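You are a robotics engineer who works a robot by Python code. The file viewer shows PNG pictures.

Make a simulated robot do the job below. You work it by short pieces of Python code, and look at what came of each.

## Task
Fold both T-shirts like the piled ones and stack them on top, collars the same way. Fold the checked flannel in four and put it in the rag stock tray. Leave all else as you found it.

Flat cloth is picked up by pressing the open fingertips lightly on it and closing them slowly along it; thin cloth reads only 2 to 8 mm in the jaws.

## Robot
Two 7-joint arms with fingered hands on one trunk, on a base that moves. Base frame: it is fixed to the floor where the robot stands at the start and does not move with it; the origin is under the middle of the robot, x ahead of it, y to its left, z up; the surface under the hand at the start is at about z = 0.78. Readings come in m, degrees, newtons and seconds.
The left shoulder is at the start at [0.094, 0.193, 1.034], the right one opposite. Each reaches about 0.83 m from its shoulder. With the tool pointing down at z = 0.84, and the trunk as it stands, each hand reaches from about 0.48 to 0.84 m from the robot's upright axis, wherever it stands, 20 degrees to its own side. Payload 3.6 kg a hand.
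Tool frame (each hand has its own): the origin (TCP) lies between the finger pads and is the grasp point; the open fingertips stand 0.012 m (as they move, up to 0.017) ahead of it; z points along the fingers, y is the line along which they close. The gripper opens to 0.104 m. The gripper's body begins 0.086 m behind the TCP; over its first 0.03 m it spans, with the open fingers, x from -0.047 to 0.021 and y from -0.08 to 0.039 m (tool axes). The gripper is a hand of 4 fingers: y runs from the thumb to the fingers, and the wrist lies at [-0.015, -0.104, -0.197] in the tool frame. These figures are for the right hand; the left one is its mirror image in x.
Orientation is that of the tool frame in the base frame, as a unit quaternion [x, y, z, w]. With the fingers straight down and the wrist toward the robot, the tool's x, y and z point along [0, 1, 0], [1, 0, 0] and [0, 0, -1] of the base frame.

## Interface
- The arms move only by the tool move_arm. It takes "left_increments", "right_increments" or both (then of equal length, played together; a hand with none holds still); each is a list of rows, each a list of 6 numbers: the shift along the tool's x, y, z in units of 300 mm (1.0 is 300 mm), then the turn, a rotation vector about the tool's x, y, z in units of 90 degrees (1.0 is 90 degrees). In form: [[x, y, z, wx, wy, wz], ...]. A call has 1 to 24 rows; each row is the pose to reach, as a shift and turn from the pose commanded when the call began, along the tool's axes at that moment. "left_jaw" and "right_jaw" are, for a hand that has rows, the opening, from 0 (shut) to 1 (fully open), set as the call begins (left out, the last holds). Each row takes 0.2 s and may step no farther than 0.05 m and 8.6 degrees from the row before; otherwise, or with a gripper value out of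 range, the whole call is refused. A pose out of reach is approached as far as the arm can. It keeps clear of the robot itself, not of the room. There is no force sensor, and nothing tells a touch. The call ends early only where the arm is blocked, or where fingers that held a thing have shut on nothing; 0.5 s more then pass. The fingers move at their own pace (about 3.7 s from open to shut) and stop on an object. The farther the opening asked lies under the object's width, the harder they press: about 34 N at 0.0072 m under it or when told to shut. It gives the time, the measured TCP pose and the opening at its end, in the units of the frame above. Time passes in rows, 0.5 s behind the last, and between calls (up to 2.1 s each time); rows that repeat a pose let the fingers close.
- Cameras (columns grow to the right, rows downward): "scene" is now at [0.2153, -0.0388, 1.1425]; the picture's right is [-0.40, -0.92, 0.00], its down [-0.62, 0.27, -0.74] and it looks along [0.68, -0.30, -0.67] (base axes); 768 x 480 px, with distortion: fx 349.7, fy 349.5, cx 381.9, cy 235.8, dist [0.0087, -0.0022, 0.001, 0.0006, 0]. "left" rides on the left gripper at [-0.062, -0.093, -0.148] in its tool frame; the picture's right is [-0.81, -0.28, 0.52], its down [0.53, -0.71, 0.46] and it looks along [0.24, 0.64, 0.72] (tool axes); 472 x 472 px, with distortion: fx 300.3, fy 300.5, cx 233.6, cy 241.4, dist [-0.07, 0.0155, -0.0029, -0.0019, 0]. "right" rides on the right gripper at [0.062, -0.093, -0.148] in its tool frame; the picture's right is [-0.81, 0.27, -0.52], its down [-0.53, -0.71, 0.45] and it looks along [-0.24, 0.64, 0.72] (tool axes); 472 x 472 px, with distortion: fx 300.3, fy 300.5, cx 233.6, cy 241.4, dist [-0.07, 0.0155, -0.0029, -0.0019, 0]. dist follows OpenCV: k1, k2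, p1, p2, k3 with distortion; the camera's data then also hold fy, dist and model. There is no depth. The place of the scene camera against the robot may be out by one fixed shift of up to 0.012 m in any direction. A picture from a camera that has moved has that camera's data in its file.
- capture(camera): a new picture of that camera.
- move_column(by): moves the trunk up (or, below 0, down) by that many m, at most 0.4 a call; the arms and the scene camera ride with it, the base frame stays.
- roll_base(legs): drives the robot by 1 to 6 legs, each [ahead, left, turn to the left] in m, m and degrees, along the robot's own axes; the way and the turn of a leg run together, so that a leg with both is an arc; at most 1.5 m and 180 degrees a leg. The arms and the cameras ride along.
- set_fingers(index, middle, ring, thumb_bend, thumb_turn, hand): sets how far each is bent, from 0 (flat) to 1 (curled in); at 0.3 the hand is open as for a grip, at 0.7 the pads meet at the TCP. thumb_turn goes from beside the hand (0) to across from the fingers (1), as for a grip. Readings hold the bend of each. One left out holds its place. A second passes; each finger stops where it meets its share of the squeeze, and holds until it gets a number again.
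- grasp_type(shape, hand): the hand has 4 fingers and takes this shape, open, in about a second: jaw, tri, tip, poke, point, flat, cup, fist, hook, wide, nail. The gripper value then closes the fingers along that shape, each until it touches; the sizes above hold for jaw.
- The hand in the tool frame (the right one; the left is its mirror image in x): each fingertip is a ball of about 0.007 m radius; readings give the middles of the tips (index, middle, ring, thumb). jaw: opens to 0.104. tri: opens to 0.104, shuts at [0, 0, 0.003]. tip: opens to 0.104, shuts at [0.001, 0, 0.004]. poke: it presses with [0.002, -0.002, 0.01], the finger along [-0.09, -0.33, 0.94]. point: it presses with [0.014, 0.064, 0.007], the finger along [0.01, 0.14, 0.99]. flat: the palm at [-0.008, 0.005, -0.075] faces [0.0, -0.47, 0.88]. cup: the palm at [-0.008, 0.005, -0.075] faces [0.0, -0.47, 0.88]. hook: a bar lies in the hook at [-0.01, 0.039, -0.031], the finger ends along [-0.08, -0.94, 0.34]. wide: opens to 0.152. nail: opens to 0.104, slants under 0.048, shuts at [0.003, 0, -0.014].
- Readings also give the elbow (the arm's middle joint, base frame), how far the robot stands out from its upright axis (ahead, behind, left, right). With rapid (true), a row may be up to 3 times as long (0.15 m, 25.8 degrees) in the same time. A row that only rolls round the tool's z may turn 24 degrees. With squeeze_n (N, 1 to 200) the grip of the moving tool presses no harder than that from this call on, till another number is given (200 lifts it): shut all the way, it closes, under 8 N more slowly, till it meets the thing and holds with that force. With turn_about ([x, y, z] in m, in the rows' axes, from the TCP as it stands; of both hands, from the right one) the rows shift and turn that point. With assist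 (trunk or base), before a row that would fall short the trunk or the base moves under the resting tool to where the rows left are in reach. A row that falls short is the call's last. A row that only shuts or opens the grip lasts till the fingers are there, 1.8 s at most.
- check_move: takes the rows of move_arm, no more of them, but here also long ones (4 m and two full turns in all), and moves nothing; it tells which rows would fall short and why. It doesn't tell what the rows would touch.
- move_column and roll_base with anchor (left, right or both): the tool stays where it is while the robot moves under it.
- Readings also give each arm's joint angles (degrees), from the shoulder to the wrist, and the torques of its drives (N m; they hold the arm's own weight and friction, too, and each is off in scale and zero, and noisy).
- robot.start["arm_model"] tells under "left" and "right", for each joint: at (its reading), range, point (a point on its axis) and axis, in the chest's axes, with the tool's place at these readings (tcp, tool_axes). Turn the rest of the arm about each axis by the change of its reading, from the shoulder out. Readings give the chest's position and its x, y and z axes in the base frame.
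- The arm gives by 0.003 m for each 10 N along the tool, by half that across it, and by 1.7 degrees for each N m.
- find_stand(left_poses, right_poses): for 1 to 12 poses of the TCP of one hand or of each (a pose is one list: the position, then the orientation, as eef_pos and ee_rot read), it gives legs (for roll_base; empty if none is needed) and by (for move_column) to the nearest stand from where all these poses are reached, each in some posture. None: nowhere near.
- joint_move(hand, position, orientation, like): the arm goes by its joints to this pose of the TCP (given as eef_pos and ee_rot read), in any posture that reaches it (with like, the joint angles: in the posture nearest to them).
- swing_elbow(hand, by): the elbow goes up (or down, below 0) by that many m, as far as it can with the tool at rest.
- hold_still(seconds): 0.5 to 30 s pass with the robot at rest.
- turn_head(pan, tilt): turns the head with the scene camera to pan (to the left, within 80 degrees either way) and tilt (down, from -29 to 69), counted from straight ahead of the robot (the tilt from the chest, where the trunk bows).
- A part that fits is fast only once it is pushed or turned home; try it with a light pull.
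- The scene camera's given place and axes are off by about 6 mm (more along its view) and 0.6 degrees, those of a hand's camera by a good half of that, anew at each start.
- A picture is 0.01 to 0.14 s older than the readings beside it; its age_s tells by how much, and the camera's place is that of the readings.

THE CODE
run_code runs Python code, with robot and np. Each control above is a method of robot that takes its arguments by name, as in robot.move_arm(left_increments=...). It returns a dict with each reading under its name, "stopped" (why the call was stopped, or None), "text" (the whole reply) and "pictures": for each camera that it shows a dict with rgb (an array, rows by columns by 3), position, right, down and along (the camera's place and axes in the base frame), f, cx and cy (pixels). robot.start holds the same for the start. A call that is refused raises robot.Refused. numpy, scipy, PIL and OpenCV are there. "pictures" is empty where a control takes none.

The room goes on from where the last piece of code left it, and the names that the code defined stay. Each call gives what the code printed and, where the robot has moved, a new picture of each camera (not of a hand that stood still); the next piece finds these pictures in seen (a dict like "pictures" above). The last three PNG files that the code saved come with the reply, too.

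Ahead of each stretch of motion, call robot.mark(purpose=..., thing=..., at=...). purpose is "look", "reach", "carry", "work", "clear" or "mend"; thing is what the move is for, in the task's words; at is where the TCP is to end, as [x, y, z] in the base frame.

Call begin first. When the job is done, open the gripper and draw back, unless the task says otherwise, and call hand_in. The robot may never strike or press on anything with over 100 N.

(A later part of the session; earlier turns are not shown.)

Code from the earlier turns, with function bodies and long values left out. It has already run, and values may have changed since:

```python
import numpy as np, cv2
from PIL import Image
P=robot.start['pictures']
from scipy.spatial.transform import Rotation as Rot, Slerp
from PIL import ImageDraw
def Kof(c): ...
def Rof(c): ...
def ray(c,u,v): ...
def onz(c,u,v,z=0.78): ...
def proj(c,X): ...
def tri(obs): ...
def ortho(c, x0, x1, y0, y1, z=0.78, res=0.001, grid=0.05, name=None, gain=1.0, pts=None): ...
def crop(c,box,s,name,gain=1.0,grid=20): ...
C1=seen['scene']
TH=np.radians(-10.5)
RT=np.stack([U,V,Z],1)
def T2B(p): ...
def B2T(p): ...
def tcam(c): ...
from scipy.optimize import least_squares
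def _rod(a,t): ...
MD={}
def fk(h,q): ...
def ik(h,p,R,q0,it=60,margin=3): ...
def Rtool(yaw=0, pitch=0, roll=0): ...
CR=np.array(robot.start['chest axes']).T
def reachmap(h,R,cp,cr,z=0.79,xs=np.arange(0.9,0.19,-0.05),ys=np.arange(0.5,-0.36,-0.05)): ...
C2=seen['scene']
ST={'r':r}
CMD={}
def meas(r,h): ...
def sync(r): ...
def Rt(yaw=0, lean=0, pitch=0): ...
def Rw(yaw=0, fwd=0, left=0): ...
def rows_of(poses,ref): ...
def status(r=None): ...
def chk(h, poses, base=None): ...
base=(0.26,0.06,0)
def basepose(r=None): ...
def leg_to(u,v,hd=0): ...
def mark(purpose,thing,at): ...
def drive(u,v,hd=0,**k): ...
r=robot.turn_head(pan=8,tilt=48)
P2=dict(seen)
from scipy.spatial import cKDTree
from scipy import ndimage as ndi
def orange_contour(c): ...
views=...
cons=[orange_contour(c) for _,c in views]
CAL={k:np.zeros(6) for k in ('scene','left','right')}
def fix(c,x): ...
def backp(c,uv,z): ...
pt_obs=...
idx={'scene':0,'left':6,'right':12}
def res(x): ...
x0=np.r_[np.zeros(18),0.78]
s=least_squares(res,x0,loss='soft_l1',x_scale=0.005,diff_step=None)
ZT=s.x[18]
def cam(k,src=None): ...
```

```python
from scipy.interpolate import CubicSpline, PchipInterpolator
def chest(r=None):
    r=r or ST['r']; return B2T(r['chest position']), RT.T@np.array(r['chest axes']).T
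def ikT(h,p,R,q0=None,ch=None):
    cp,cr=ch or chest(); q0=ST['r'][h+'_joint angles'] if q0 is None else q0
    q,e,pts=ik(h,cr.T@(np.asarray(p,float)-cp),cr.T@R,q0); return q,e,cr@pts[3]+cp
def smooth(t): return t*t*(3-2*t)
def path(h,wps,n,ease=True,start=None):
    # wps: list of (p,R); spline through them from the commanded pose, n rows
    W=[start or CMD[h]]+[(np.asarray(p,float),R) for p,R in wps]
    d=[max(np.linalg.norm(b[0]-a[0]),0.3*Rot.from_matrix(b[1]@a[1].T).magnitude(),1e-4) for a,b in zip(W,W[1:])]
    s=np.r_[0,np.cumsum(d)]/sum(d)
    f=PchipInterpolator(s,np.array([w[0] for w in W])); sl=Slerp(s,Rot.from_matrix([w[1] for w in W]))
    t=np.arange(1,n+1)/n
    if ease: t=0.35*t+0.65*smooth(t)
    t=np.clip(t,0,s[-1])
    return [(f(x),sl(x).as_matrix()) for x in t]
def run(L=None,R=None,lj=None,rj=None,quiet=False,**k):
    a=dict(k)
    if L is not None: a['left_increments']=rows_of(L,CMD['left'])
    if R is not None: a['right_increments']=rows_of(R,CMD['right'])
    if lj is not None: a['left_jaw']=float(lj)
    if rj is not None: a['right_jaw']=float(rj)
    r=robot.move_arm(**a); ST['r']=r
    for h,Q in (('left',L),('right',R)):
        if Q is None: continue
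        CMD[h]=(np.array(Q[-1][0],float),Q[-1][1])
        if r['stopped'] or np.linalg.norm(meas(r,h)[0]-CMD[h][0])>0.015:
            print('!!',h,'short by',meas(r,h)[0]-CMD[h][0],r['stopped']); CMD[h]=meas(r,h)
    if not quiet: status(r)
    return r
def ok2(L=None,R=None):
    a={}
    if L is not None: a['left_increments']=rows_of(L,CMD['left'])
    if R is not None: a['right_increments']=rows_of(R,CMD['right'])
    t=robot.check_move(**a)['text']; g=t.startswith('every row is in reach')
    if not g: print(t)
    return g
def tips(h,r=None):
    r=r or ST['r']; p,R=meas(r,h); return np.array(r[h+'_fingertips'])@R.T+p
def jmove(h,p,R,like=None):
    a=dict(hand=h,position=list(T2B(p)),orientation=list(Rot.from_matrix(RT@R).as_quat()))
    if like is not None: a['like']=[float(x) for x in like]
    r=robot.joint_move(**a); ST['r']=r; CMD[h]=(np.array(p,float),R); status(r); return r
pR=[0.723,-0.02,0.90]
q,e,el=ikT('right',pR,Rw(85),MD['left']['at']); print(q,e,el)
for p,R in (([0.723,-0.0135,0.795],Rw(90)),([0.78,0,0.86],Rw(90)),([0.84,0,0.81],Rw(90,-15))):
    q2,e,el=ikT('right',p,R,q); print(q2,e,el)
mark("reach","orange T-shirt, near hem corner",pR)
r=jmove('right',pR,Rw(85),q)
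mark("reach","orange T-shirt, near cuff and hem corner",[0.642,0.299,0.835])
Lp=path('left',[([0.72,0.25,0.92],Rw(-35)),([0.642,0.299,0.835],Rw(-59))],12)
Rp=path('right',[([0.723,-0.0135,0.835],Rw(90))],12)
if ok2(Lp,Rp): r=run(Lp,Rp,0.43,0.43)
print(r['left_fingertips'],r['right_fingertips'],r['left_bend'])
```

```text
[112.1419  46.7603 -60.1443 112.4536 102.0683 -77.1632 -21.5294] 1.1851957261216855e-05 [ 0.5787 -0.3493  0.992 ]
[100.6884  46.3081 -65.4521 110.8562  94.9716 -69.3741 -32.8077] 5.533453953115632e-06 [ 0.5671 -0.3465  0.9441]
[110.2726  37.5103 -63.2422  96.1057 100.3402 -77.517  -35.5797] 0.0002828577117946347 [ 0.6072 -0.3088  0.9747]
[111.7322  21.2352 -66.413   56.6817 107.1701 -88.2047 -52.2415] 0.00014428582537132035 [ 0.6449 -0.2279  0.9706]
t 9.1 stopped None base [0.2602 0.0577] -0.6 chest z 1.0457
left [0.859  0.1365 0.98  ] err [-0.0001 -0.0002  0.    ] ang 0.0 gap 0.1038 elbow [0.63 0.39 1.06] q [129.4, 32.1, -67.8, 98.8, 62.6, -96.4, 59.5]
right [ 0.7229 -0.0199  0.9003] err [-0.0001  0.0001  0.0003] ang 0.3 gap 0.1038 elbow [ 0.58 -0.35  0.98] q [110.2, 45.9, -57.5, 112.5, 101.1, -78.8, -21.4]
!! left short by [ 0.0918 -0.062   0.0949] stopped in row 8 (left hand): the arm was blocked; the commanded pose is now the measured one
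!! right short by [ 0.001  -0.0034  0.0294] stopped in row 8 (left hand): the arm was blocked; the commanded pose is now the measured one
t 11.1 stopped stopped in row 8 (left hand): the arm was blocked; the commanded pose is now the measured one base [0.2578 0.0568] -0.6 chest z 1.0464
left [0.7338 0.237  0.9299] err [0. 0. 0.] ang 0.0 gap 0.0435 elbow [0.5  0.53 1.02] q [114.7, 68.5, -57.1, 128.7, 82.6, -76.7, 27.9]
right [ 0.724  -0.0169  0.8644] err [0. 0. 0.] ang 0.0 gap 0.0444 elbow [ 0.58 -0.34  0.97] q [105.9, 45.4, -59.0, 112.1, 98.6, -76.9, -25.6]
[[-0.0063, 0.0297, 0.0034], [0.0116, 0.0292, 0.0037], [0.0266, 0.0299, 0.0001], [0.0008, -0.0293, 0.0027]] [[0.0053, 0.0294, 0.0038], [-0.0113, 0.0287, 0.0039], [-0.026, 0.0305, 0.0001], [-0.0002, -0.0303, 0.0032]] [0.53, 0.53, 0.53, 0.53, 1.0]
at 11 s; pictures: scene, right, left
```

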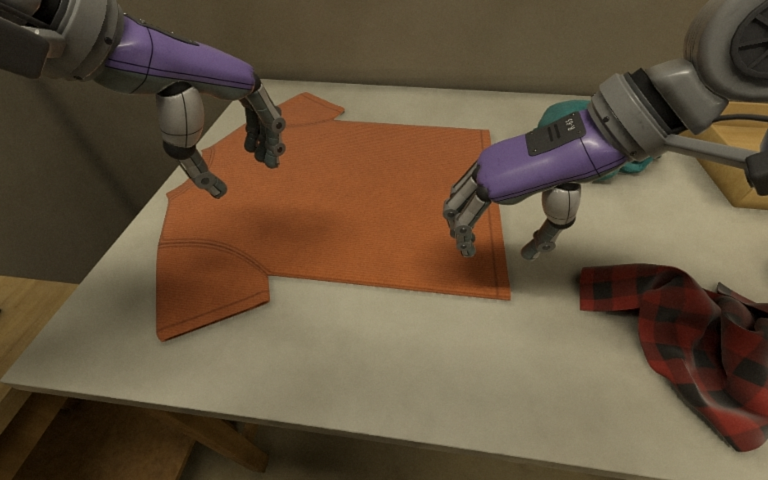

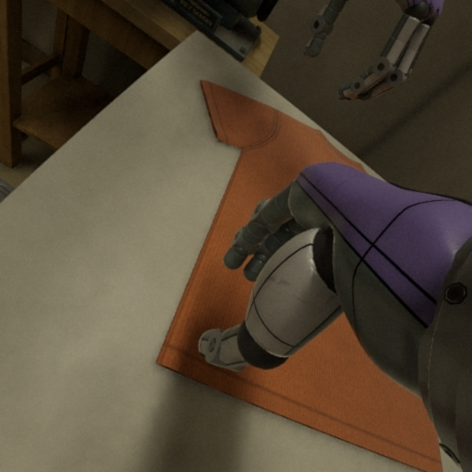

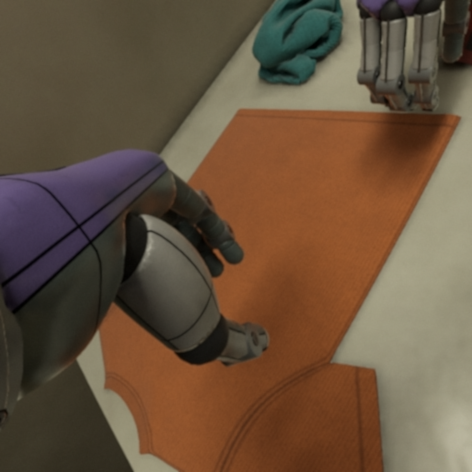

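```python
P3=dict(seen)
CP0=np.array([0.0774+0.0025*0,0,1.0459]); CR0=CR.copy()
def chest_at(b,dz=0):
    Rz=Rot.from_euler('z',b[2],degrees=True).as_matrix(); return np.array([b[0],b[1],dz])+Rz@CP0, Rz@CR0
def sim(h,poses,b=None,q0=None,verbose=False):
    ch=chest() if b is None else chest_at(b); q=np.array(ST['r'][h+'_joint angles'] if q0 is None else q0,float); E=[];EL=[];Q=[]
    for p,R in poses:
        q,e,el=ikT(h,p,R,q,ch); E.append(e);EL.append(el);Q.append(q)
        if verbose: print(np.round(p,3),round(e,4),el.round(2),q.round(0))
    return np.array(E),np.array(EL),np.array(Q)
# check the prediction against what happened
q0=MD['left']['at']
E,EL,Q=sim('left',Lp,q0=q0,verbose=True)
def ride(h,b):
    b0=basepose(); Rz=Rot.from_euler('z',b[2]-b0[2],degrees=True).as_matrix(); p,R=CMD[h]
    return np.array([b[0],b[1],0])+Rz@(p-np.array([b0[0],b0[1],0])),Rz@R
for b in ((0.26,-0.04,0),(0.26,-0.08,0),(0.28,-0.08,0),(0.28,-0.10,0),(0.24,-0.08,-10),(0.3,-0.12,0)):
  for ye in (-59,-35):
    Lq=path('left',[([0.642,0.299,0.835],Rw(-59)),([0.642,0.299,0.79],Rw(-59)),([0.78,0.30,0.93],Rw(-50)),([0.93,0.30,0.81],Rw(ye))],30,start=ride('left',b))
    Rq=path('right',[([0.723,-0.0135,0.835],Rw(90)),([0.723,-0.0135,0.79],Rw(90)),([0.78,0,0.85],Rw(90)),([0.84,0.0,0.81],Rw(90,-10))],30,start=ride('right',b))
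    E,EL,Q=sim('left',Lq,b); E2,EL2,Q2=sim('right',Rq,b)
    print(b,ye,'L err %.4f'%E.max(),'elbow',EL[EL[:,1].argmax()].round(2),'maxelb',Q[:,3].max().round(0),Q[:,3].min().round(0),'R err %.4f'%E2.max(),Q2[:,3].min().round(0))
```

```text
[0.849 0.146 0.978] 0.0 [0.63 0.4  1.06] [129.  35. -67. 103.  64. -96.  58.]
[0.833 0.16  0.975] 0.0 [0.61 0.42 1.05] [127.  40. -65. 107.  66. -94.  55.]
[0.813 0.178 0.969] 0.0 [0.6  0.45 1.04] [125.  45. -64. 113.  69. -92.  51.]
[0.79  0.197 0.96 ] 0.0 [0.57 0.47 1.04] [123.  52. -62. 118.  73. -89.  46.]
[0.766 0.216 0.948] 0.0 [0.54 0.5  1.03] [120.  59. -60. 123.  77. -84.  39.]
[0.742 0.234 0.934] 0.0001 [0.51 0.52 1.02] [116.  66. -58. 127.  82. -79.  31.]
[0.718 0.251 0.919] 0.0001 [0.47 0.54 1.02] [112.  74. -57. 130.  87. -73.  22.]
[0.696 0.266 0.901] 0.0001 [0.44 0.55 1.03] [109.  81. -57. 132.  92. -67.  11.]
[0.677 0.278 0.881] 0.0001 [0.41 0.56 1.03] [105.  87. -58. 134.  96. -61.   0.]
[0.662 0.288 0.862] 0.0 [0.38 0.56 1.04] [102.  91. -60. 134. 100. -57. -10.]
[0.65  0.295 0.846] 0.0 [0.37 0.56 1.04] [100.  94. -63. 135. 103. -54. -18.]
[0.642 0.299 0.835] 0.0 [0.36 0.56 1.05] [ 99.  95. -64. 135. 105. -52. -24.]
(0.26, -0.04, 0) -59 L err 0.0002 elbow [0.36 0.47 1.04] maxelb 129.0 36.0 R err 0.0002 59.0
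(0.26, -0.04, 0) -35 L err 0.0001 elbow [0.36 0.47 1.04] maxelb 129.0 61.0 R err 0.0002 59.0
(0.26, -0.08, 0) -59 L err 0.0032 elbow [0.35 0.43 1.05] maxelb 129.0 11.0 R err 0.0003 53.0
(0.26, -0.08, 0) -35 L err 0.0002 elbow [0.35 0.43 1.05] maxelb 129.0 53.0 R err 0.0003 53.0
(0.28, -0.08, 0) -59 L err 0.0002 elbow [0.37 0.43 1.05] maxelb 130.0 36.0 R err 0.0003 63.0
(0.28, -0.08, 0) -35 L err 0.0001 elbow [0.37 0.43 1.05] maxelb 130.0 61.0 R err 0.0003 63.0
(0.28, -0.1, 0) -59 L err 0.0003 elbow [0.39 0.41 1.04] maxelb 129.0 24.0 R err 0.0003 60.0
(0.28, -0.1, 0) -35 L err 0.0000 elbow [0.39 0.41 1.04] maxelb 129.0 57.0 R err 0.0003 60.0
(0.24, -0.08, -10) -59 L err 0.0023 elbow [0.37 0.41 1.06] maxelb 130.0 11.0 R err 0.0119 15.0
(0.24, -0.08, -10) -35 L err 0.0002 elbow [0.37 0.41 1.06] maxelb 130.0 53.0 R err 0.0119 15.0
(0.3, -0.12, 0) -59 L err 0.0002 elbow [0.4  0.39 1.05] maxelb 130.0 32.0 R err 0.0003 65.0
(0.3, -0.12, 0) -35 L err 0.0002 elbow [0.4  0.39 1.05] maxelb 130.0 60.0 R err 0.0003 65.0
at 11 s; pictures: none, as the robot has not moved
```

```python
mark("mend","left elbow clear of the belt sander",CMD['left'][0])
r=drive(0.28,-0.09,0,anchor='both')
r=robot.turn_head(pan=35,tilt=42); sync(r)
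```

```text
t 14.9 stopped stopped in leg 1: the robot was blocked (the scanner: something stands in an arm's way); the commanded pose is now the measured one base [0.2577 0.0569] -0.6 chest z 1.0464
left [0.7324 0.2357 0.9301] err [0. 0. 0.] ang 0.0 gap 0.0441 elbow [0.5  0.53 1.02] q [114.6, 68.6, -56.9, 128.9, 82.9, -76.7, 27.6]
right [ 0.7239 -0.017   0.8644] err [0. 0. 0.] ang 0.0 gap 0.0444 elbow [ 0.58 -0.34  0.97] q [105.9, 45.4, -58.9, 112.1, 98.6, -76.9, -25.5]
at 16 s; pictures: scene
```

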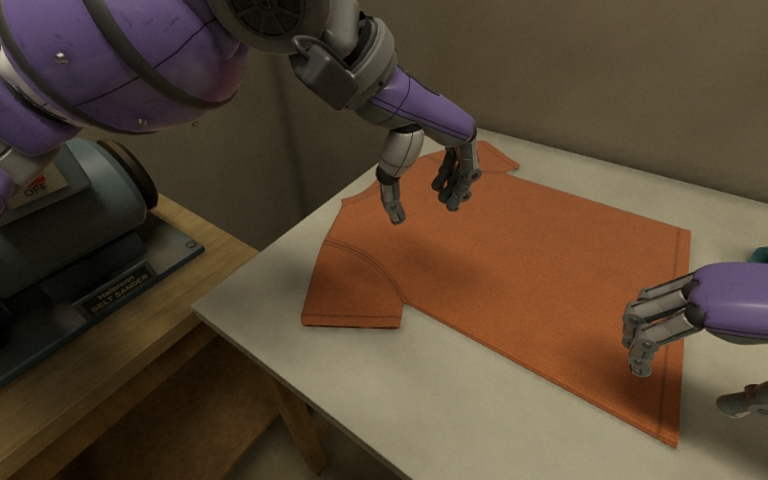

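```python
C3=seen['scene']
Lq=path('left',[Lp[4],Lp[3],Lp[2]],7)
sim('left',Lq,verbose=True)
mark("mend","left elbow clear of the belt sander",Lp[2][0])
r=run(Lq)
```

```text
[0.738 0.233 0.933] 0.0002 [0.5  0.52 1.02] [115.  67. -57. 128.  82. -78.  30.]
[0.749 0.227 0.939] 0.0 [0.52 0.51 1.02] [117.  64. -58. 126.  80. -81.  34.]
[0.763 0.218 0.946] 0.0 [0.54 0.5  1.03] [119.  60. -59. 124.  77. -84.  38.]
[0.778 0.206 0.954] 0.0 [0.56 0.49 1.03] [121.  55. -60. 121.  75. -87.  43.]
[0.793 0.194 0.961] 0.0 [0.58 0.47 1.04] [123.  51. -61. 117.  72. -90.  47.]
[0.805 0.184 0.966] 0.0 [0.59 0.46 1.04] [124.  47. -62. 114.  70. -92.  49.]
[0.813 0.178 0.969] 0.0002 [0.6  0.45 1.04] [125.  45. -63. 113.  69. -93.  51.]
t 18.0 stopped None base [0.2577 0.0569] -0.6 chest z 1.0465
left [0.8117 0.1784 0.969 ] err [-0.0009  0.0008  0.0002] ang 0.3 gap 0.0441 elbow [0.6  0.45 1.04] q [124.2, 44.8, -62.1, 112.6, 68.4, -93.4, 51.1]
right [ 0.7233 -0.0165  0.8648] err [-0.0006  0.0005  0.0004] ang 0.2 gap 0.0444 elbow [ 0.58 -0.34  0.97] q [105.9, 45.4, -59.0, 112.1, 98.6, -76.9, -25.5]
at 18 s; pictures: scene, left
```

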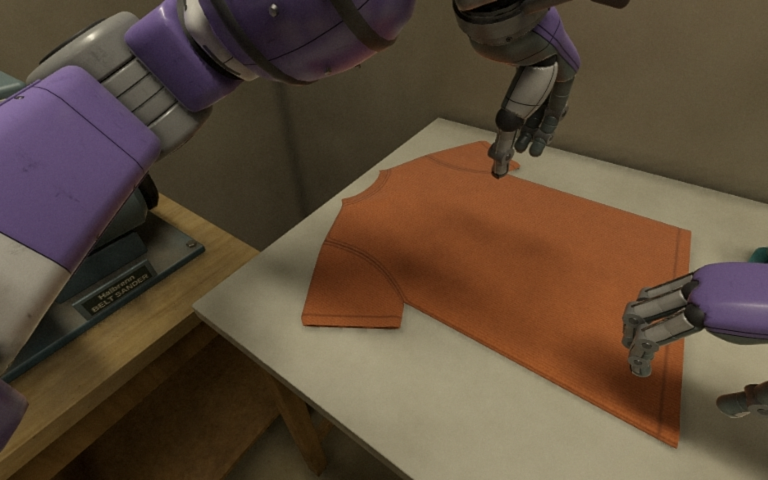

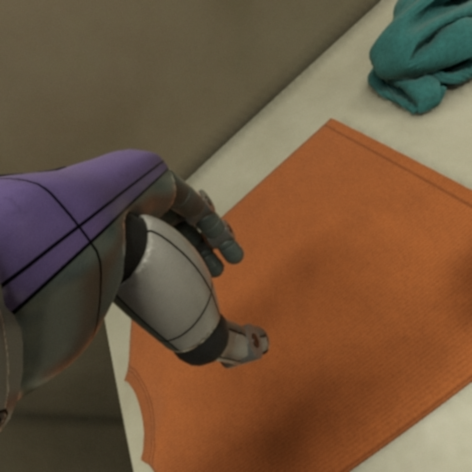

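```python
mark("mend","stand with the left elbow clear of the belt sander",CMD['left'][0])
r=drive(0.28,-0.09,0,anchor='both')
```

```text
t 21.9 stopped None base [ 0.2828 -0.0866] 0.0 chest z 1.0473
left [0.8126 0.1784 0.9687] err [0. 0. 0.] ang 0.0 gap 0.0441 elbow [0.52 0.38 1.03] q [118.8, 67.7, -55.7, 113.7, 78.2, -85.3, 32.0]
right [ 0.7241 -0.016   0.8646] err [0. 0. 0.] ang 0.0 gap 0.0444 elbow [ 0.66 -0.38  0.96] q [110.1, 23.7, -66.3, 109.3, 85.4, -74.1, -6.4]
at 22 s; pictures: scene
```

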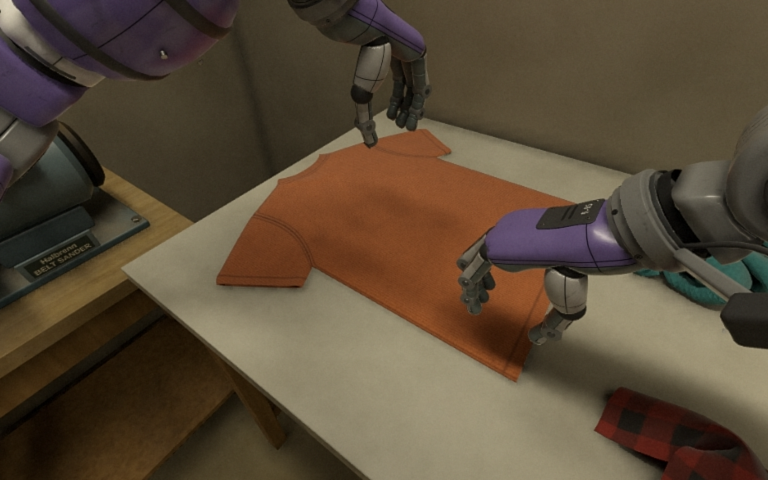

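```python
print('sander corner was/now',proj(cam('scene'),[0.6528,0.6021,0.7366]), proj(fix(C2,CAL['scene']),[0.6528,0.6021,0.7366]))
def safe(L=None,R=None,vmax=0.46):
    g=True
    for h,Q in (('left',L),('right',R)):
        if Q is None: continue
        E,EL,q=sim(h,Q)
        m=EL[:,0]<0.76
        if E.max()>0.002: print(h,'ik err',E.round(3)); 
        if h=='left' and m.any() and EL[m,1].max()>vmax: print('ELBOW',EL[EL[:,1].argmax()]); g=False
        if EL[:,2].min()<0.90: print(h,'LOW ELBOW',EL[EL[:,2].argmin()]); g=False
    return ok2(L,R) and g
mark("reach","orange T-shirt, near cuff and hem corner",[0.642,0.299,0.82])
Lp=path('left',[([0.70,0.265,0.90],Rw(-42)),([0.642,0.299,0.82],Rw(-59))],11)
Rp=path('right',[([0.723,-0.0135,0.82],Rw(90))],11)
if safe(Lp,Rp): r=run(Lp,Rp)
```

```text
sander corner was/now [[152.7584 217.4547]] [[370.2604 141.3496]]
t 24.8 stopped None base [ 0.2828 -0.0867] 0.0 chest z 1.0471
left [0.6416 0.2991 0.82  ] err [-0.0004  0.0001  0.    ] ang 0.2 gap 0.0441 elbow [0.31 0.41 1.07] q [104.0, 108.0, -77.2, 115.7, 125.5, -58.6, -62.9]
right [ 0.7229 -0.0139  0.8197] err [-0.0001 -0.0004 -0.0003] ang 0.1 gap 0.0444 elbow [ 0.66 -0.38  0.94] q [105.0, 24.0, -68.8, 108.7, 82.2, -70.9, -11.4]
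at 25 s; pictures: scene, right, left
```

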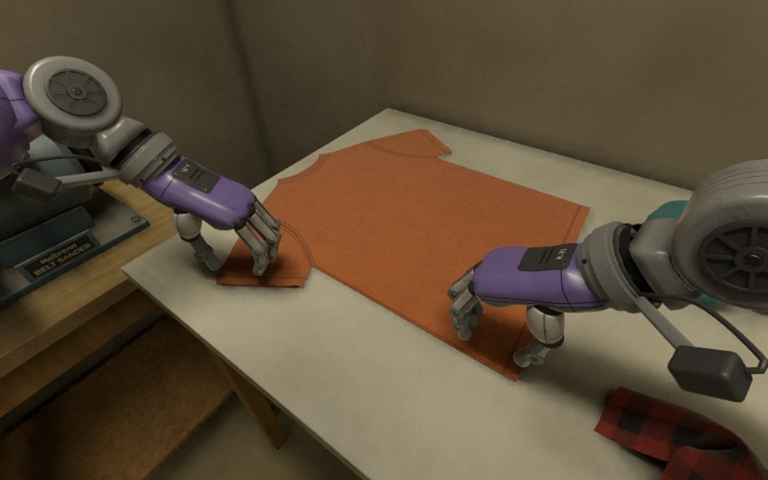

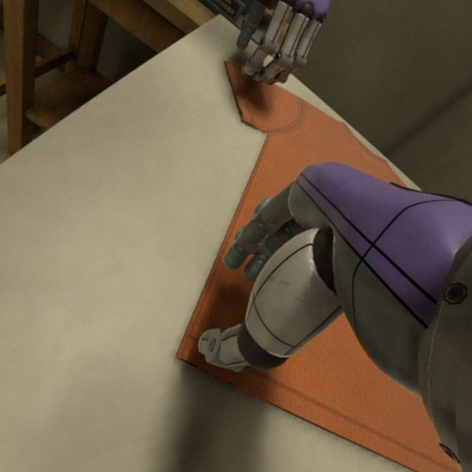

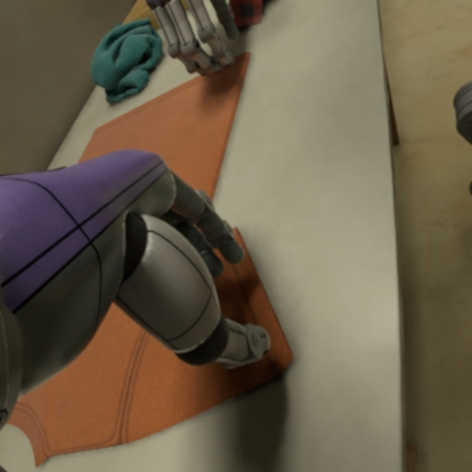

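```python
P4=dict(seen); r4=ST['r']
def overlay(c,pts,box,s,name,gain=1.5,cols=None):
    a=np.clip(c['rgb'].astype(float)*gain,0,255).astype(np.uint8)
    im=Image.fromarray(a).crop(box); im=im.resize((im.size[0]*s,im.size[1]*s),Image.BICUBIC); d=ImageDraw.Draw(im)
    for u in range((box[0]//20+1)*20,box[2],20):
        x=(u-box[0]+.5)*s; d.line([(x,0),(x,8)],fill=(0,255,255)); d.text((x+2,8),str(u),fill=(0,255,255))
    for v in range((box[1]//20+1)*20,box[3],20):
        x=(v-box[1]+.5)*s; d.line([(0,x),(8,x)],fill=(255,255,0)); d.text((10,x-5),str(v),fill=(255,255,0))
    for cc,P_,col in pts:
        for X in P_:
            u,v=proj(cc,X)[0]; rad=0.007*cc['f']/np.linalg.norm(X-cc['position'])*s
            x=(u-box[0]+.5)*s;y=(v-box[1]+.5)*s; d.ellipse([x-rad,y-rad,x+rad,y+rad],outline=col)
    if name: im.save(name)
    return im
def hcat(ims,name):
    W=sum(i.size[0] for i in ims);H=max(i.size[1] for i in ims);o=Image.new('RGB',(W,H));x=0
    for i in ims:o.paste(i,(x,0));x+=i.size[0]
    o.save(name)
ims=[]
for k,box in (('left',(180,200,320,400)),('right',(150,200,290,400))):
    ims.append(overlay(seen[k],[(tcam(seen[k]),tips(k),'lime'),(cam(k),tips(k),'cyan')],box,5,None))
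hcat(ims,'a.png')
T=np.r_[tips('left'),tips('right')]
hcat([overlay(seen['scene'],[(tcam(seen['scene']),T,'lime'),(cam('scene'),T,'cyan')],b,5,None) for b in ((180,200,330,320),(430,280,580,400))],'b.png')
```

```text
at 25 s; pictures: a.png, b.png
```

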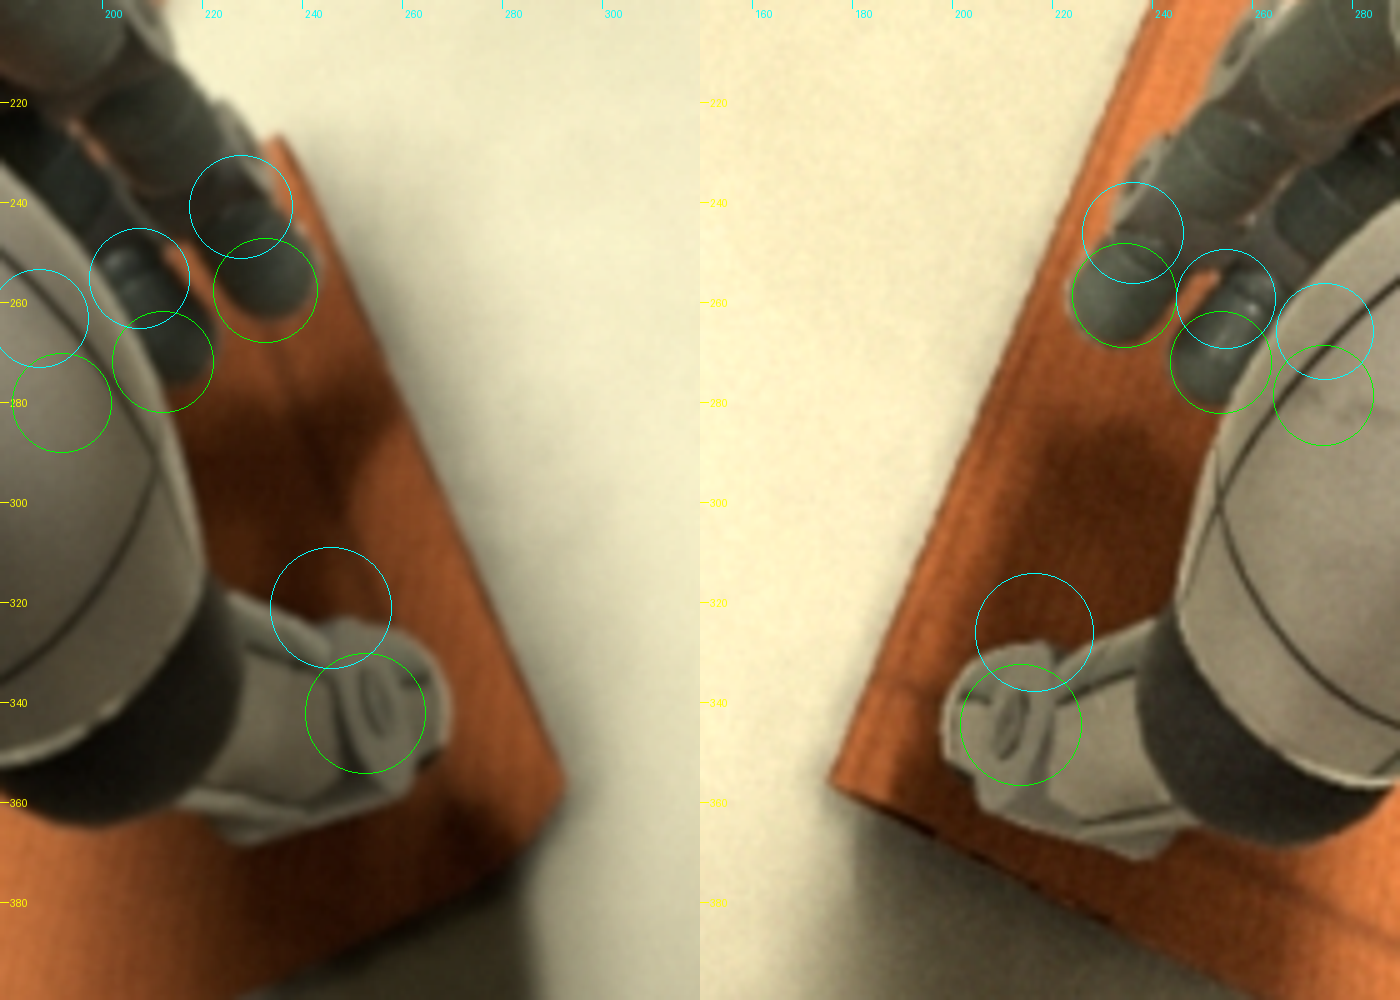

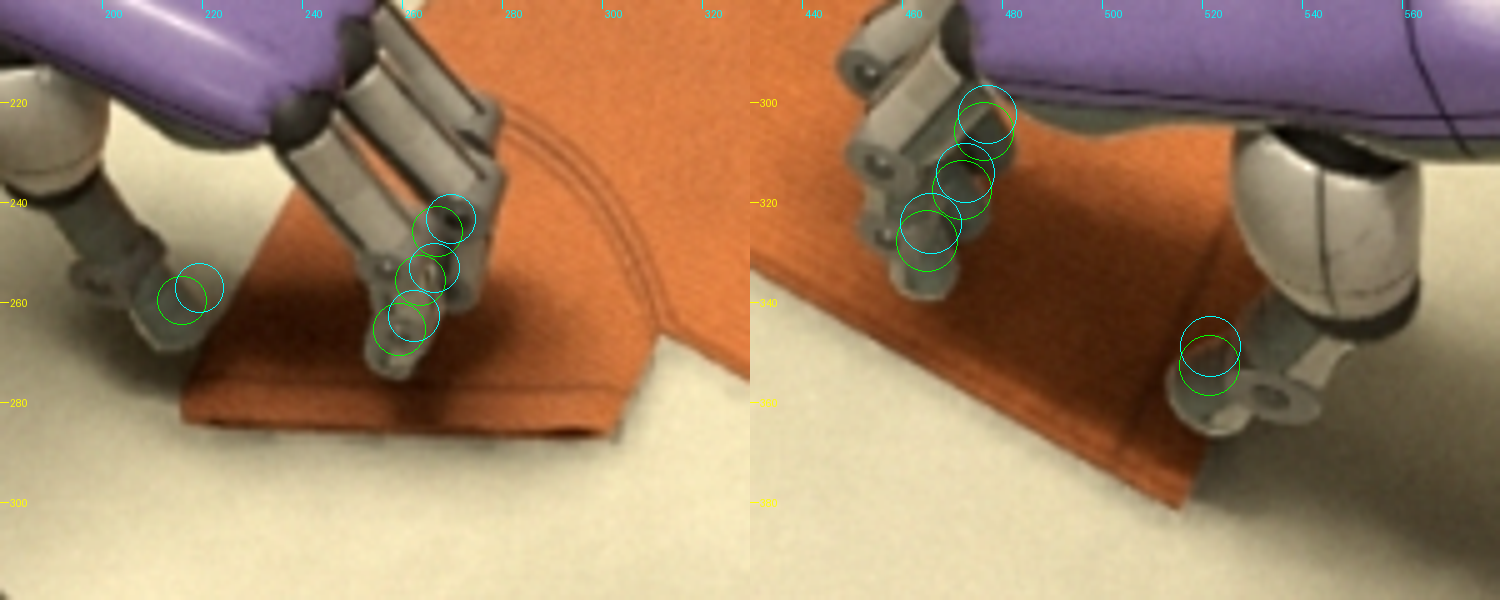

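```python
views=[('scene',P2['scene']),('scene',P['scene']),('scene',C2),('scene',C3),('scene',P4['scene']),('left',P['left']),('left',P2['left']),('left',P3['left']),('left',P4['left']),('right',P['right']),('right',P2['right']),('right',P3['right']),('right',P4['right'])]
cons=[orange_contour(c) for _,c in views]
tl,tr=tips('left',r4),tips('right',r4)
tipobs=[('left',P4['left'],tl[0],233,253.5),('left',P4['left'],tl[1],213,267),('right',P4['right'],tr[0],233,259.5),('right',P4['right'],tr[1],253,271.5),
 ('scene',P4['scene'],tl[3],213,263.5),('scene',P4['scene'],tl[0],257.5,270),('scene',P4['scene'],tr[0],464,333.5),('scene',P4['scene'],tr[3],521,359)]
pt_obs['nl']+= [('scene',P4['scene'],121,268),('scene',C3,191.5,307)]
pt_obs['fl']+= [('scene',P4['scene'],388,108)]
def res2(x):
    out=[res(x)]
    for k,c,X,a,b in tipobs: out.append((proj(fix(c,x[idx[k]:idx[k]+6]),X)[0]-[a,b])/0.7)
    return np.concatenate(out)
s=least_squares(res2,x0,loss='soft_l1',x_scale=0.005)
s=least_squares(res2,s.x,loss='cauchy',x_scale=0.005)
print(s.x[:6],s.x[6:12],s.x[12:18],s.x[18],np.median(np.abs(s.fun)),s.fun[-16:]*0.7)
for k in idx: CAL[k]=s.x[idx[k]:idx[k]+6]
ZT=s.x[18]
T=np.r_[tl,tr]
hcat([ortho(cam(k,P4),0.55,1.25,-0.12,0.5,z=ZT+0.003,res=0.0012,gain=1.4,pts=T) for k in ('scene','left','right')],'a.png')
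ortho(cam('scene',P2),0.5,1.3,-0.45,0.55,z=ZT+0.003,res=0.0008,name='b.png',gain=1.4,pts=T)
```

```text
[ 0.0015 -0.0123 -0.0053  0.0149  0.0086 -0.0015] [ 0.0004  0.0029 -0.0007 -0.0007  0.0046  0.0049] [-0.0016 -0.     -0.0066 -0.0014 -0.0075  0.0017] 0.7818436633519132 0.31779354721789693 [ 0.3369  0.0214 -0.2225  0.6843  1.3917 -0.9247  0.0136  0.0364  7.5878 -0.0144  5.8028 -0.6739  1.3792 -1.4549 -0.1772 -1.8868]
at 25 s; pictures: a.png, b.png
```

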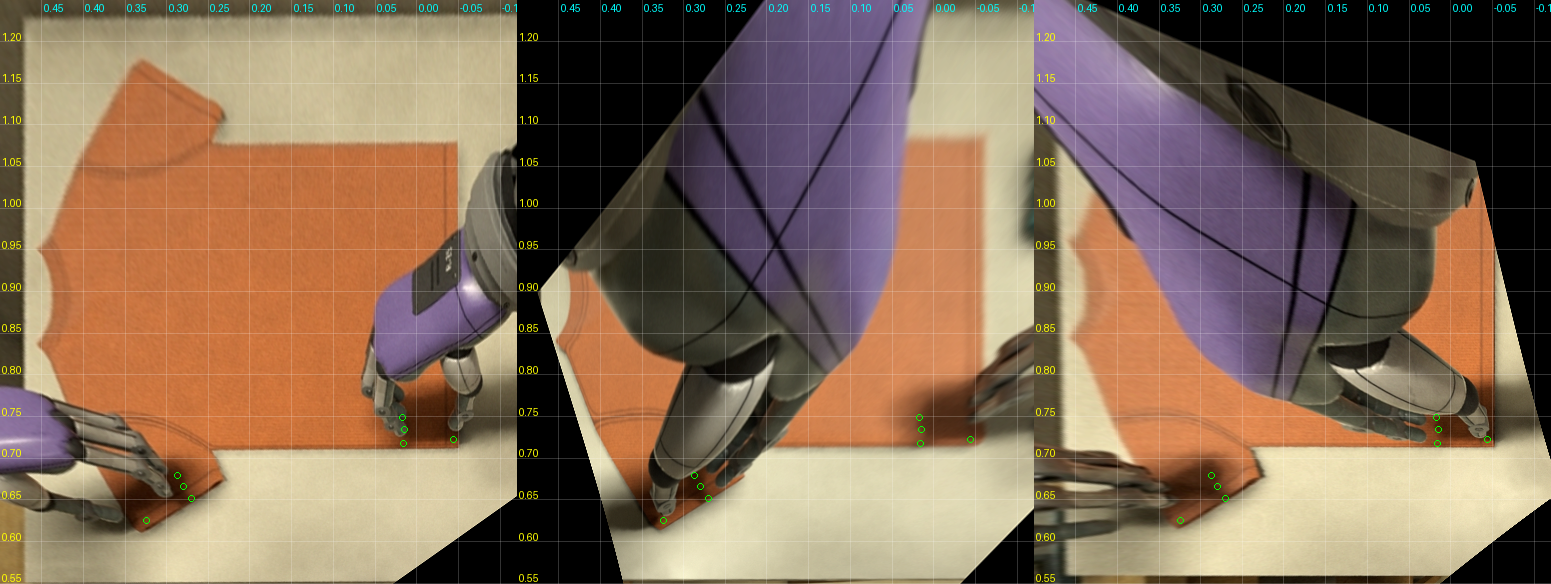

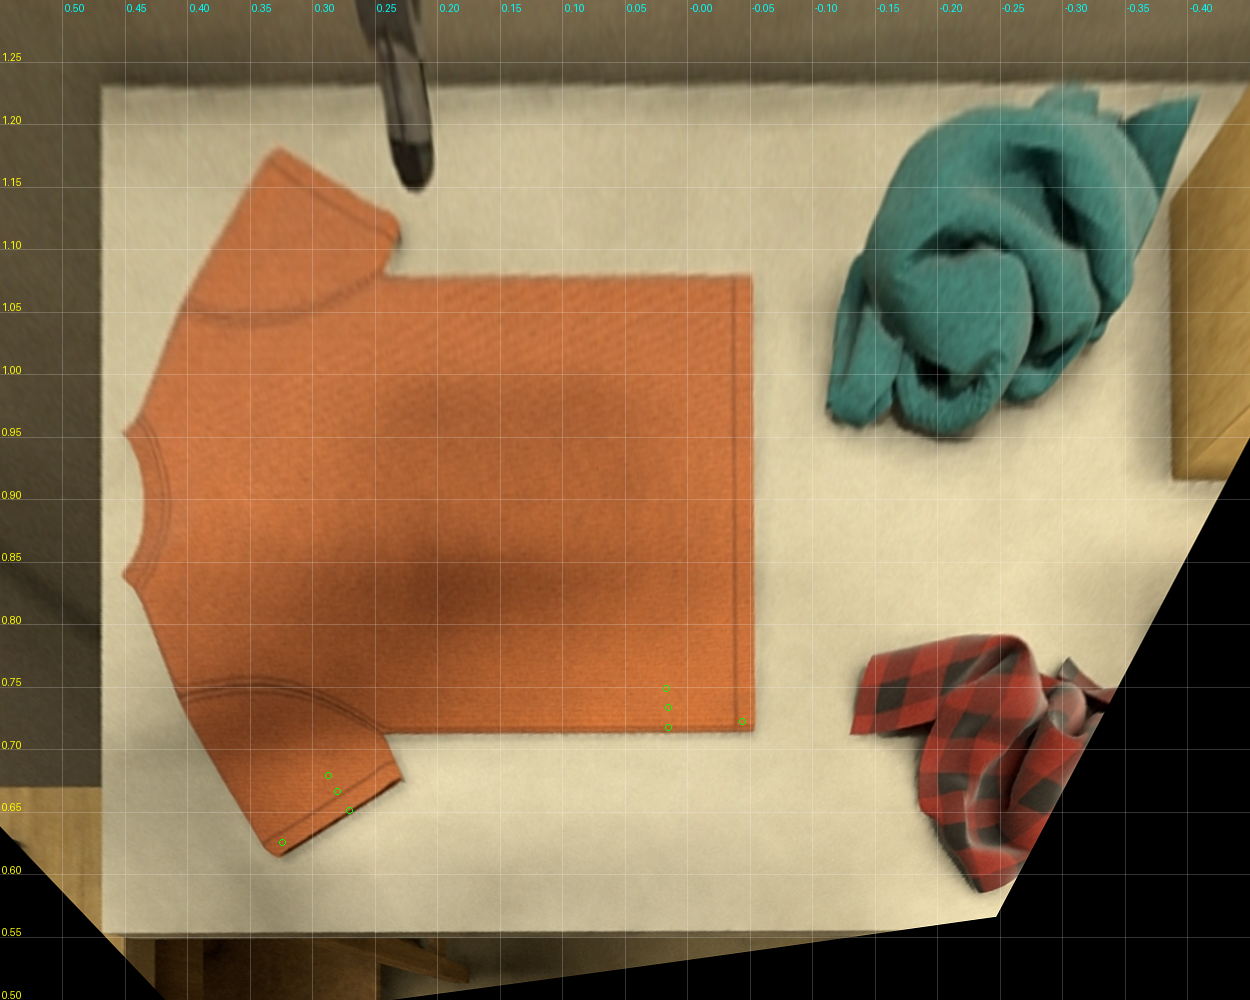

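```python
def heading_of(c):
    return c.get('_hd',0.0)
for c_,hd in ((P['scene'],10.5),(C1,10.5),(C2,10.5),(P2['scene'],-0.6),(C3,-0.6),(P4['scene'],0.0)): c_['_hd']=hd
def fixk(k,c,x):
    d=fix(c,x[idx[k]:idx[k]+6])
    if k=='scene':
        d['position']=d['position']+Rot.from_euler('z',c.get('_hd',basepose()[2]),degrees=True).apply(x[19:22])
    return d
def res3(x,wt=1.0):
    z=x[18]; out=[]
    ref=backp(fixk('scene',views[0][1],x),cons[0],z+0.003)[:,:2]; t=cKDTree(ref)
    tang=np.roll(ref,-6,0)-np.roll(ref,6,0); nrm=np.c_[-tang[:,1],tang[:,0]]; nrm/=np.linalg.norm(nrm,axis=1)[:,None]+1e-9
    for (k,c),p in zip(views[1:],cons[1:]):
        cc=fixk(k,c,x); q3=backp(cc,p[::40],z+0.003); q=q3[:,:2]; d,i=t.query(q)
        rr=np.linalg.norm(q3-cc['position'],axis=1); sg=0.0015+0.8*rr**2/(cc['position'][2]-z)/cc['f']*0.6
        e=np.sum((q-ref[i])*nrm[i],1)/sg; out.append(np.sign(e)*np.sqrt(np.log1p(e*e)))
    for n,ob in pt_obs.items():
        q=np.array([backp(fixk(k,c,x),[[a,b]],z)[0,:2] for k,c,a,b in ob]); out.append(((q-q.mean(0))/(0.002 if n=='nl' else 0.004)).ravel())
    sig=np.r_[0.004,0.004,0.007,[0.008]*3,0.002,0.002,0.004,[0.005]*3,0.002,0.002,0.004,[0.005]*3]
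    out.append(x[:18]/sig); out.append(x[19:22]/0.006)
    for k,c,X,a,b in tipobs: out.append((proj(fixk(k,c,x),X)[0]-[a,b])/0.7)
    return np.concatenate(out)
s=least_squares(res3,np.r_[x0,0,0,0],x_scale=0.005)
print(s.x[:6],s.x[6:12],s.x[12:18],s.x[18],s.x[19:],np.median(np.abs(s.fun)),s.fun[-16:]*0.7,sep='\n')
XC=s.x.copy(); ZT=XC[18]
def cam(k,src=None):
    c=(src or seen)[k]
    if k=='scene' and '_hd' not in c: c['_hd']=basepose()[2]
    return fixk(k,c,XC)
hcat([ortho(cam(k,P4),0.55,1.25,-0.12,0.5,z=ZT+0.003,res=0.0012,gain=1.4,pts=T) for k in ('scene','left','right')],'a.png')
ortho(cam('scene',P2),0.5,1.3,-0.45,0.55,z=ZT+0.003,res=0.0008,name='b.png',gain=1.4,pts=T)
```

```text
[ 0.0019  0.0012 -0.0025  0.0099  0.0036 -0.0056]
[-0.0003  0.0039  0.0039 -0.0027  0.002   0.0029]
[ 0.0001 -0.0003 -0.0042  0.0009 -0.0031 -0.0001]
0.7792715885221753
[0.0098 0.0052 0.0043]
0.16487565563475926
[ 0.6482 -0.5912 -0.3763  0.4671  0.3512 -0.992  -0.7476  0.0732  1.1987  0.8631  0.3482  0.099   0.2121 -0.5288 -0.0012 -0.6977]
at 25 s; pictures: a.png, b.png
```

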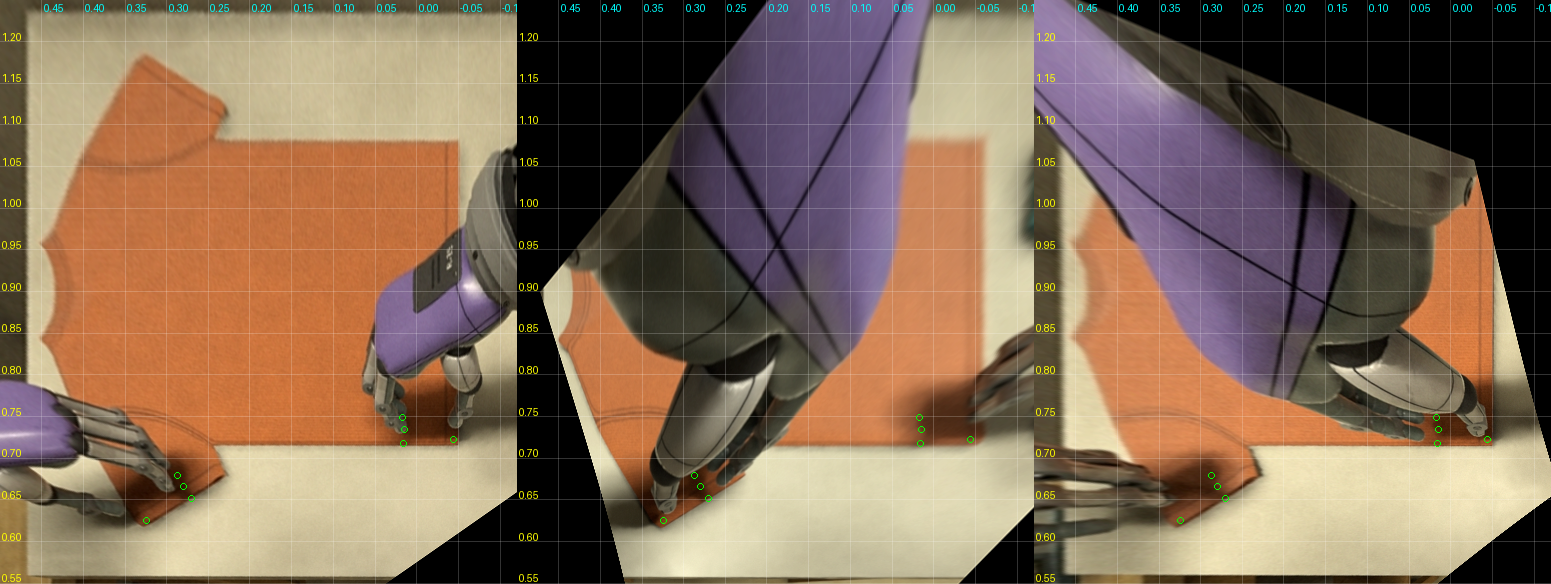

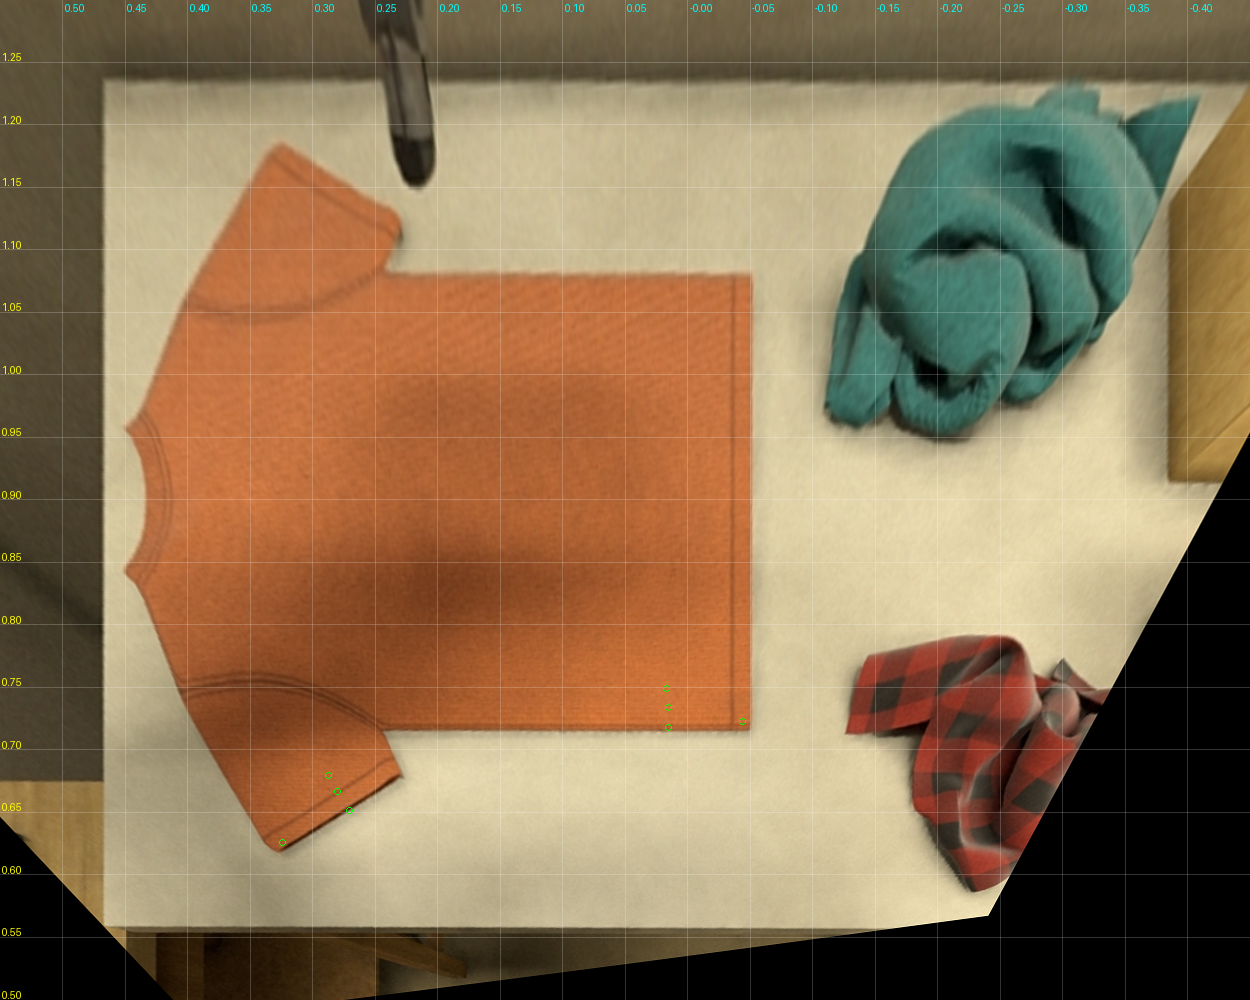

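```python
mark("reach","orange T-shirt, near cuff and hem corner",[0.650,0.304,0.791])
tq0={h:np.array(ST['r'][h+'_joint torques']) for h in CMD}
Lp=path('left',[([0.650,0.304,0.803],Rw(-59)),([0.650,0.304,0.791],Rw(-59))],5)
Rp=path('right',[([0.730,-0.011,0.803],Rw(90)),([0.730,-0.011,0.791],Rw(90))],5)
r=run(Lp,Rp)
for h in CMD: print(h,np.array(r[h+'_joint torques'])-tq0[h],tips(h),r[h+'_bend'],sep='\n')
```

```text
t 26.2 stopped None base [ 0.2828 -0.0867] 0.0 chest z 1.0472
left [0.6501 0.3033 0.7931] err [ 0.0001 -0.0007  0.0021] ang 0.3 gap 0.0441 elbow [0.33 0.41 1.06] q [102.3, 105.4, -80.3, 113.0, 125.4, -55.0, -66.1]
right [ 0.7297 -0.0108  0.7931] err [-0.0003  0.0002  0.0021] ang 0.1 gap 0.0447 elbow [ 0.65 -0.38  0.92] q [102.5, 23.5, -70.2, 106.2, 80.1, -68.8, -14.0]
left
[-0.63  0.85 -1.26  0.09 -0.39 -0.2  -0.08]
[[0.6601 0.2746 0.7898]
 [0.6752 0.2842 0.7896]
 [0.6883 0.2914 0.7932]
 [0.6344 0.3284 0.7904]]
[0.53, 0.53, 0.53, 0.53, 1.0]
right
[-0.97  0.27 -1.24  0.51 -0.15 -0.33 -0.04]
[[ 0.7244  0.0186  0.7893]
 [ 0.741   0.0179  0.7892]
 [ 0.7557  0.0197  0.793 ]
 [ 0.7298 -0.0425  0.79  ]]
[0.53, 0.53, 0.53, 0.52, 1.0]
at 26 s; pictures: scene, right, left
```

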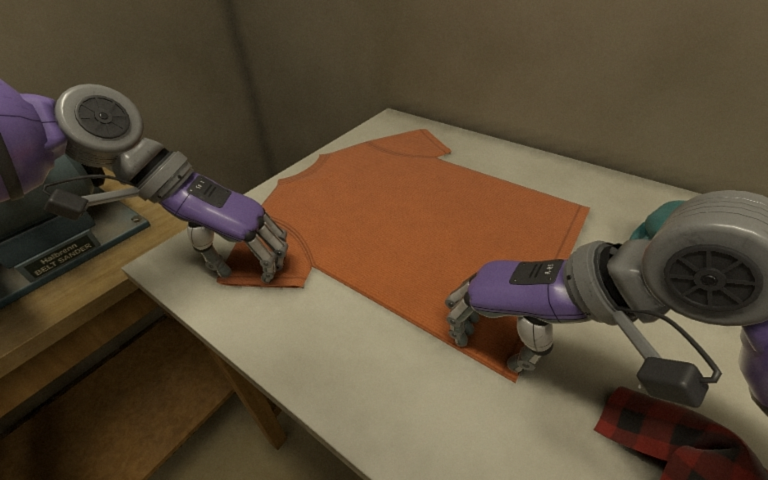

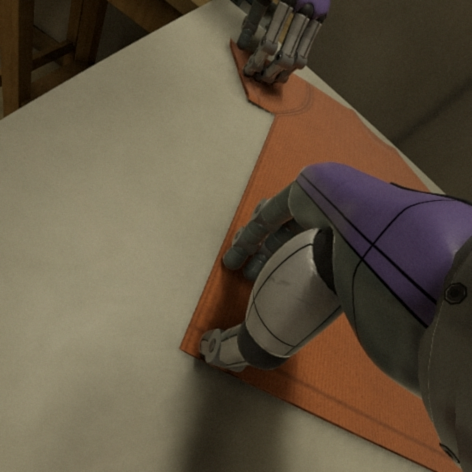

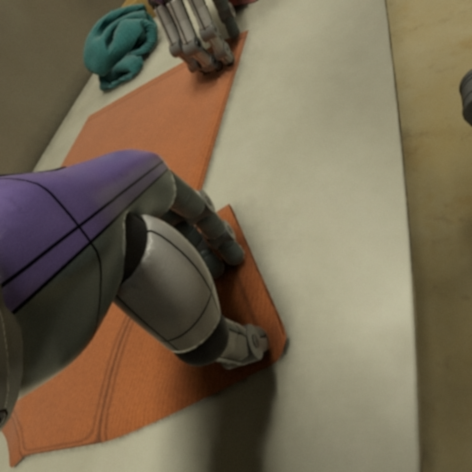

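```python
def slide(h,d,n,hold=0,dz=0):
    p,R=CMD[h]; return [(p+R[:,1]*d*min(1,(i+1)/n)+np.array([0,0,dz])*min(1,(i+1)/n),R) for i in range(n+hold)]
mark("reach","orange T-shirt, pinch near cuff and hem corner",slide('left',0.018,8)[-1][0])
r=run(slide('left',0.018,8,1),slide('right',0.018,8,1),0,0)
for h in CMD: print(h,np.array(r[h+'_joint torques'])-tq0[h],tips(h),r[h+'_bend'],sep='\n')
def zoomhands(name='a.png',gain=1.7):
    hcat([overlay(seen['left'],[],(150,180,350,400),4,None,gain),overlay(seen['right'],[],(120,180,320,400),4,None,gain)],name)
```

```text
t 28.5 stopped None base [ 0.2828 -0.0867] 0.0 chest z 1.0472
left [0.6597 0.288  0.7943] err [ 0.0004 -0.0005  0.0033] ang 0.4 gap 0.0 elbow [0.34 0.41 1.06] q [101.8, 103.5, -78.8, 114.4, 123.1, -54.0, -62.1]
right [0.7296 0.0071 0.7941] err [-0.0004  0.0001  0.0031] ang 0.2 gap 0.0 elbow [ 0.66 -0.37  0.92] q [102.9, 20.3, -70.7, 104.2, 78.8, -68.8, -12.9]
left
[-1.48  0.76 -1.98 -0.45 -0.89 -0.22 -0.07]
[[0.6577 0.2809 0.7898]
 [0.6711 0.2907 0.7897]
 [0.6832 0.3019 0.7932]
 [0.6556 0.2966 0.7889]]
[0.69, 0.7, 0.71, 0.7, 1.0]
right
[-2.71  0.72 -2.19 -0.09 -0.29 -0.38 -0.13]
[[ 0.7236  0.0086  0.7899]
 [ 0.7405  0.0092  0.7906]
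 [ 0.7566  0.0074  0.7937]
 [ 0.7308 -0.0061  0.7901]]
[0.7, 0.71, 0.72, 0.7, 1.0]
at 28 s; pictures: scene, right, left
```

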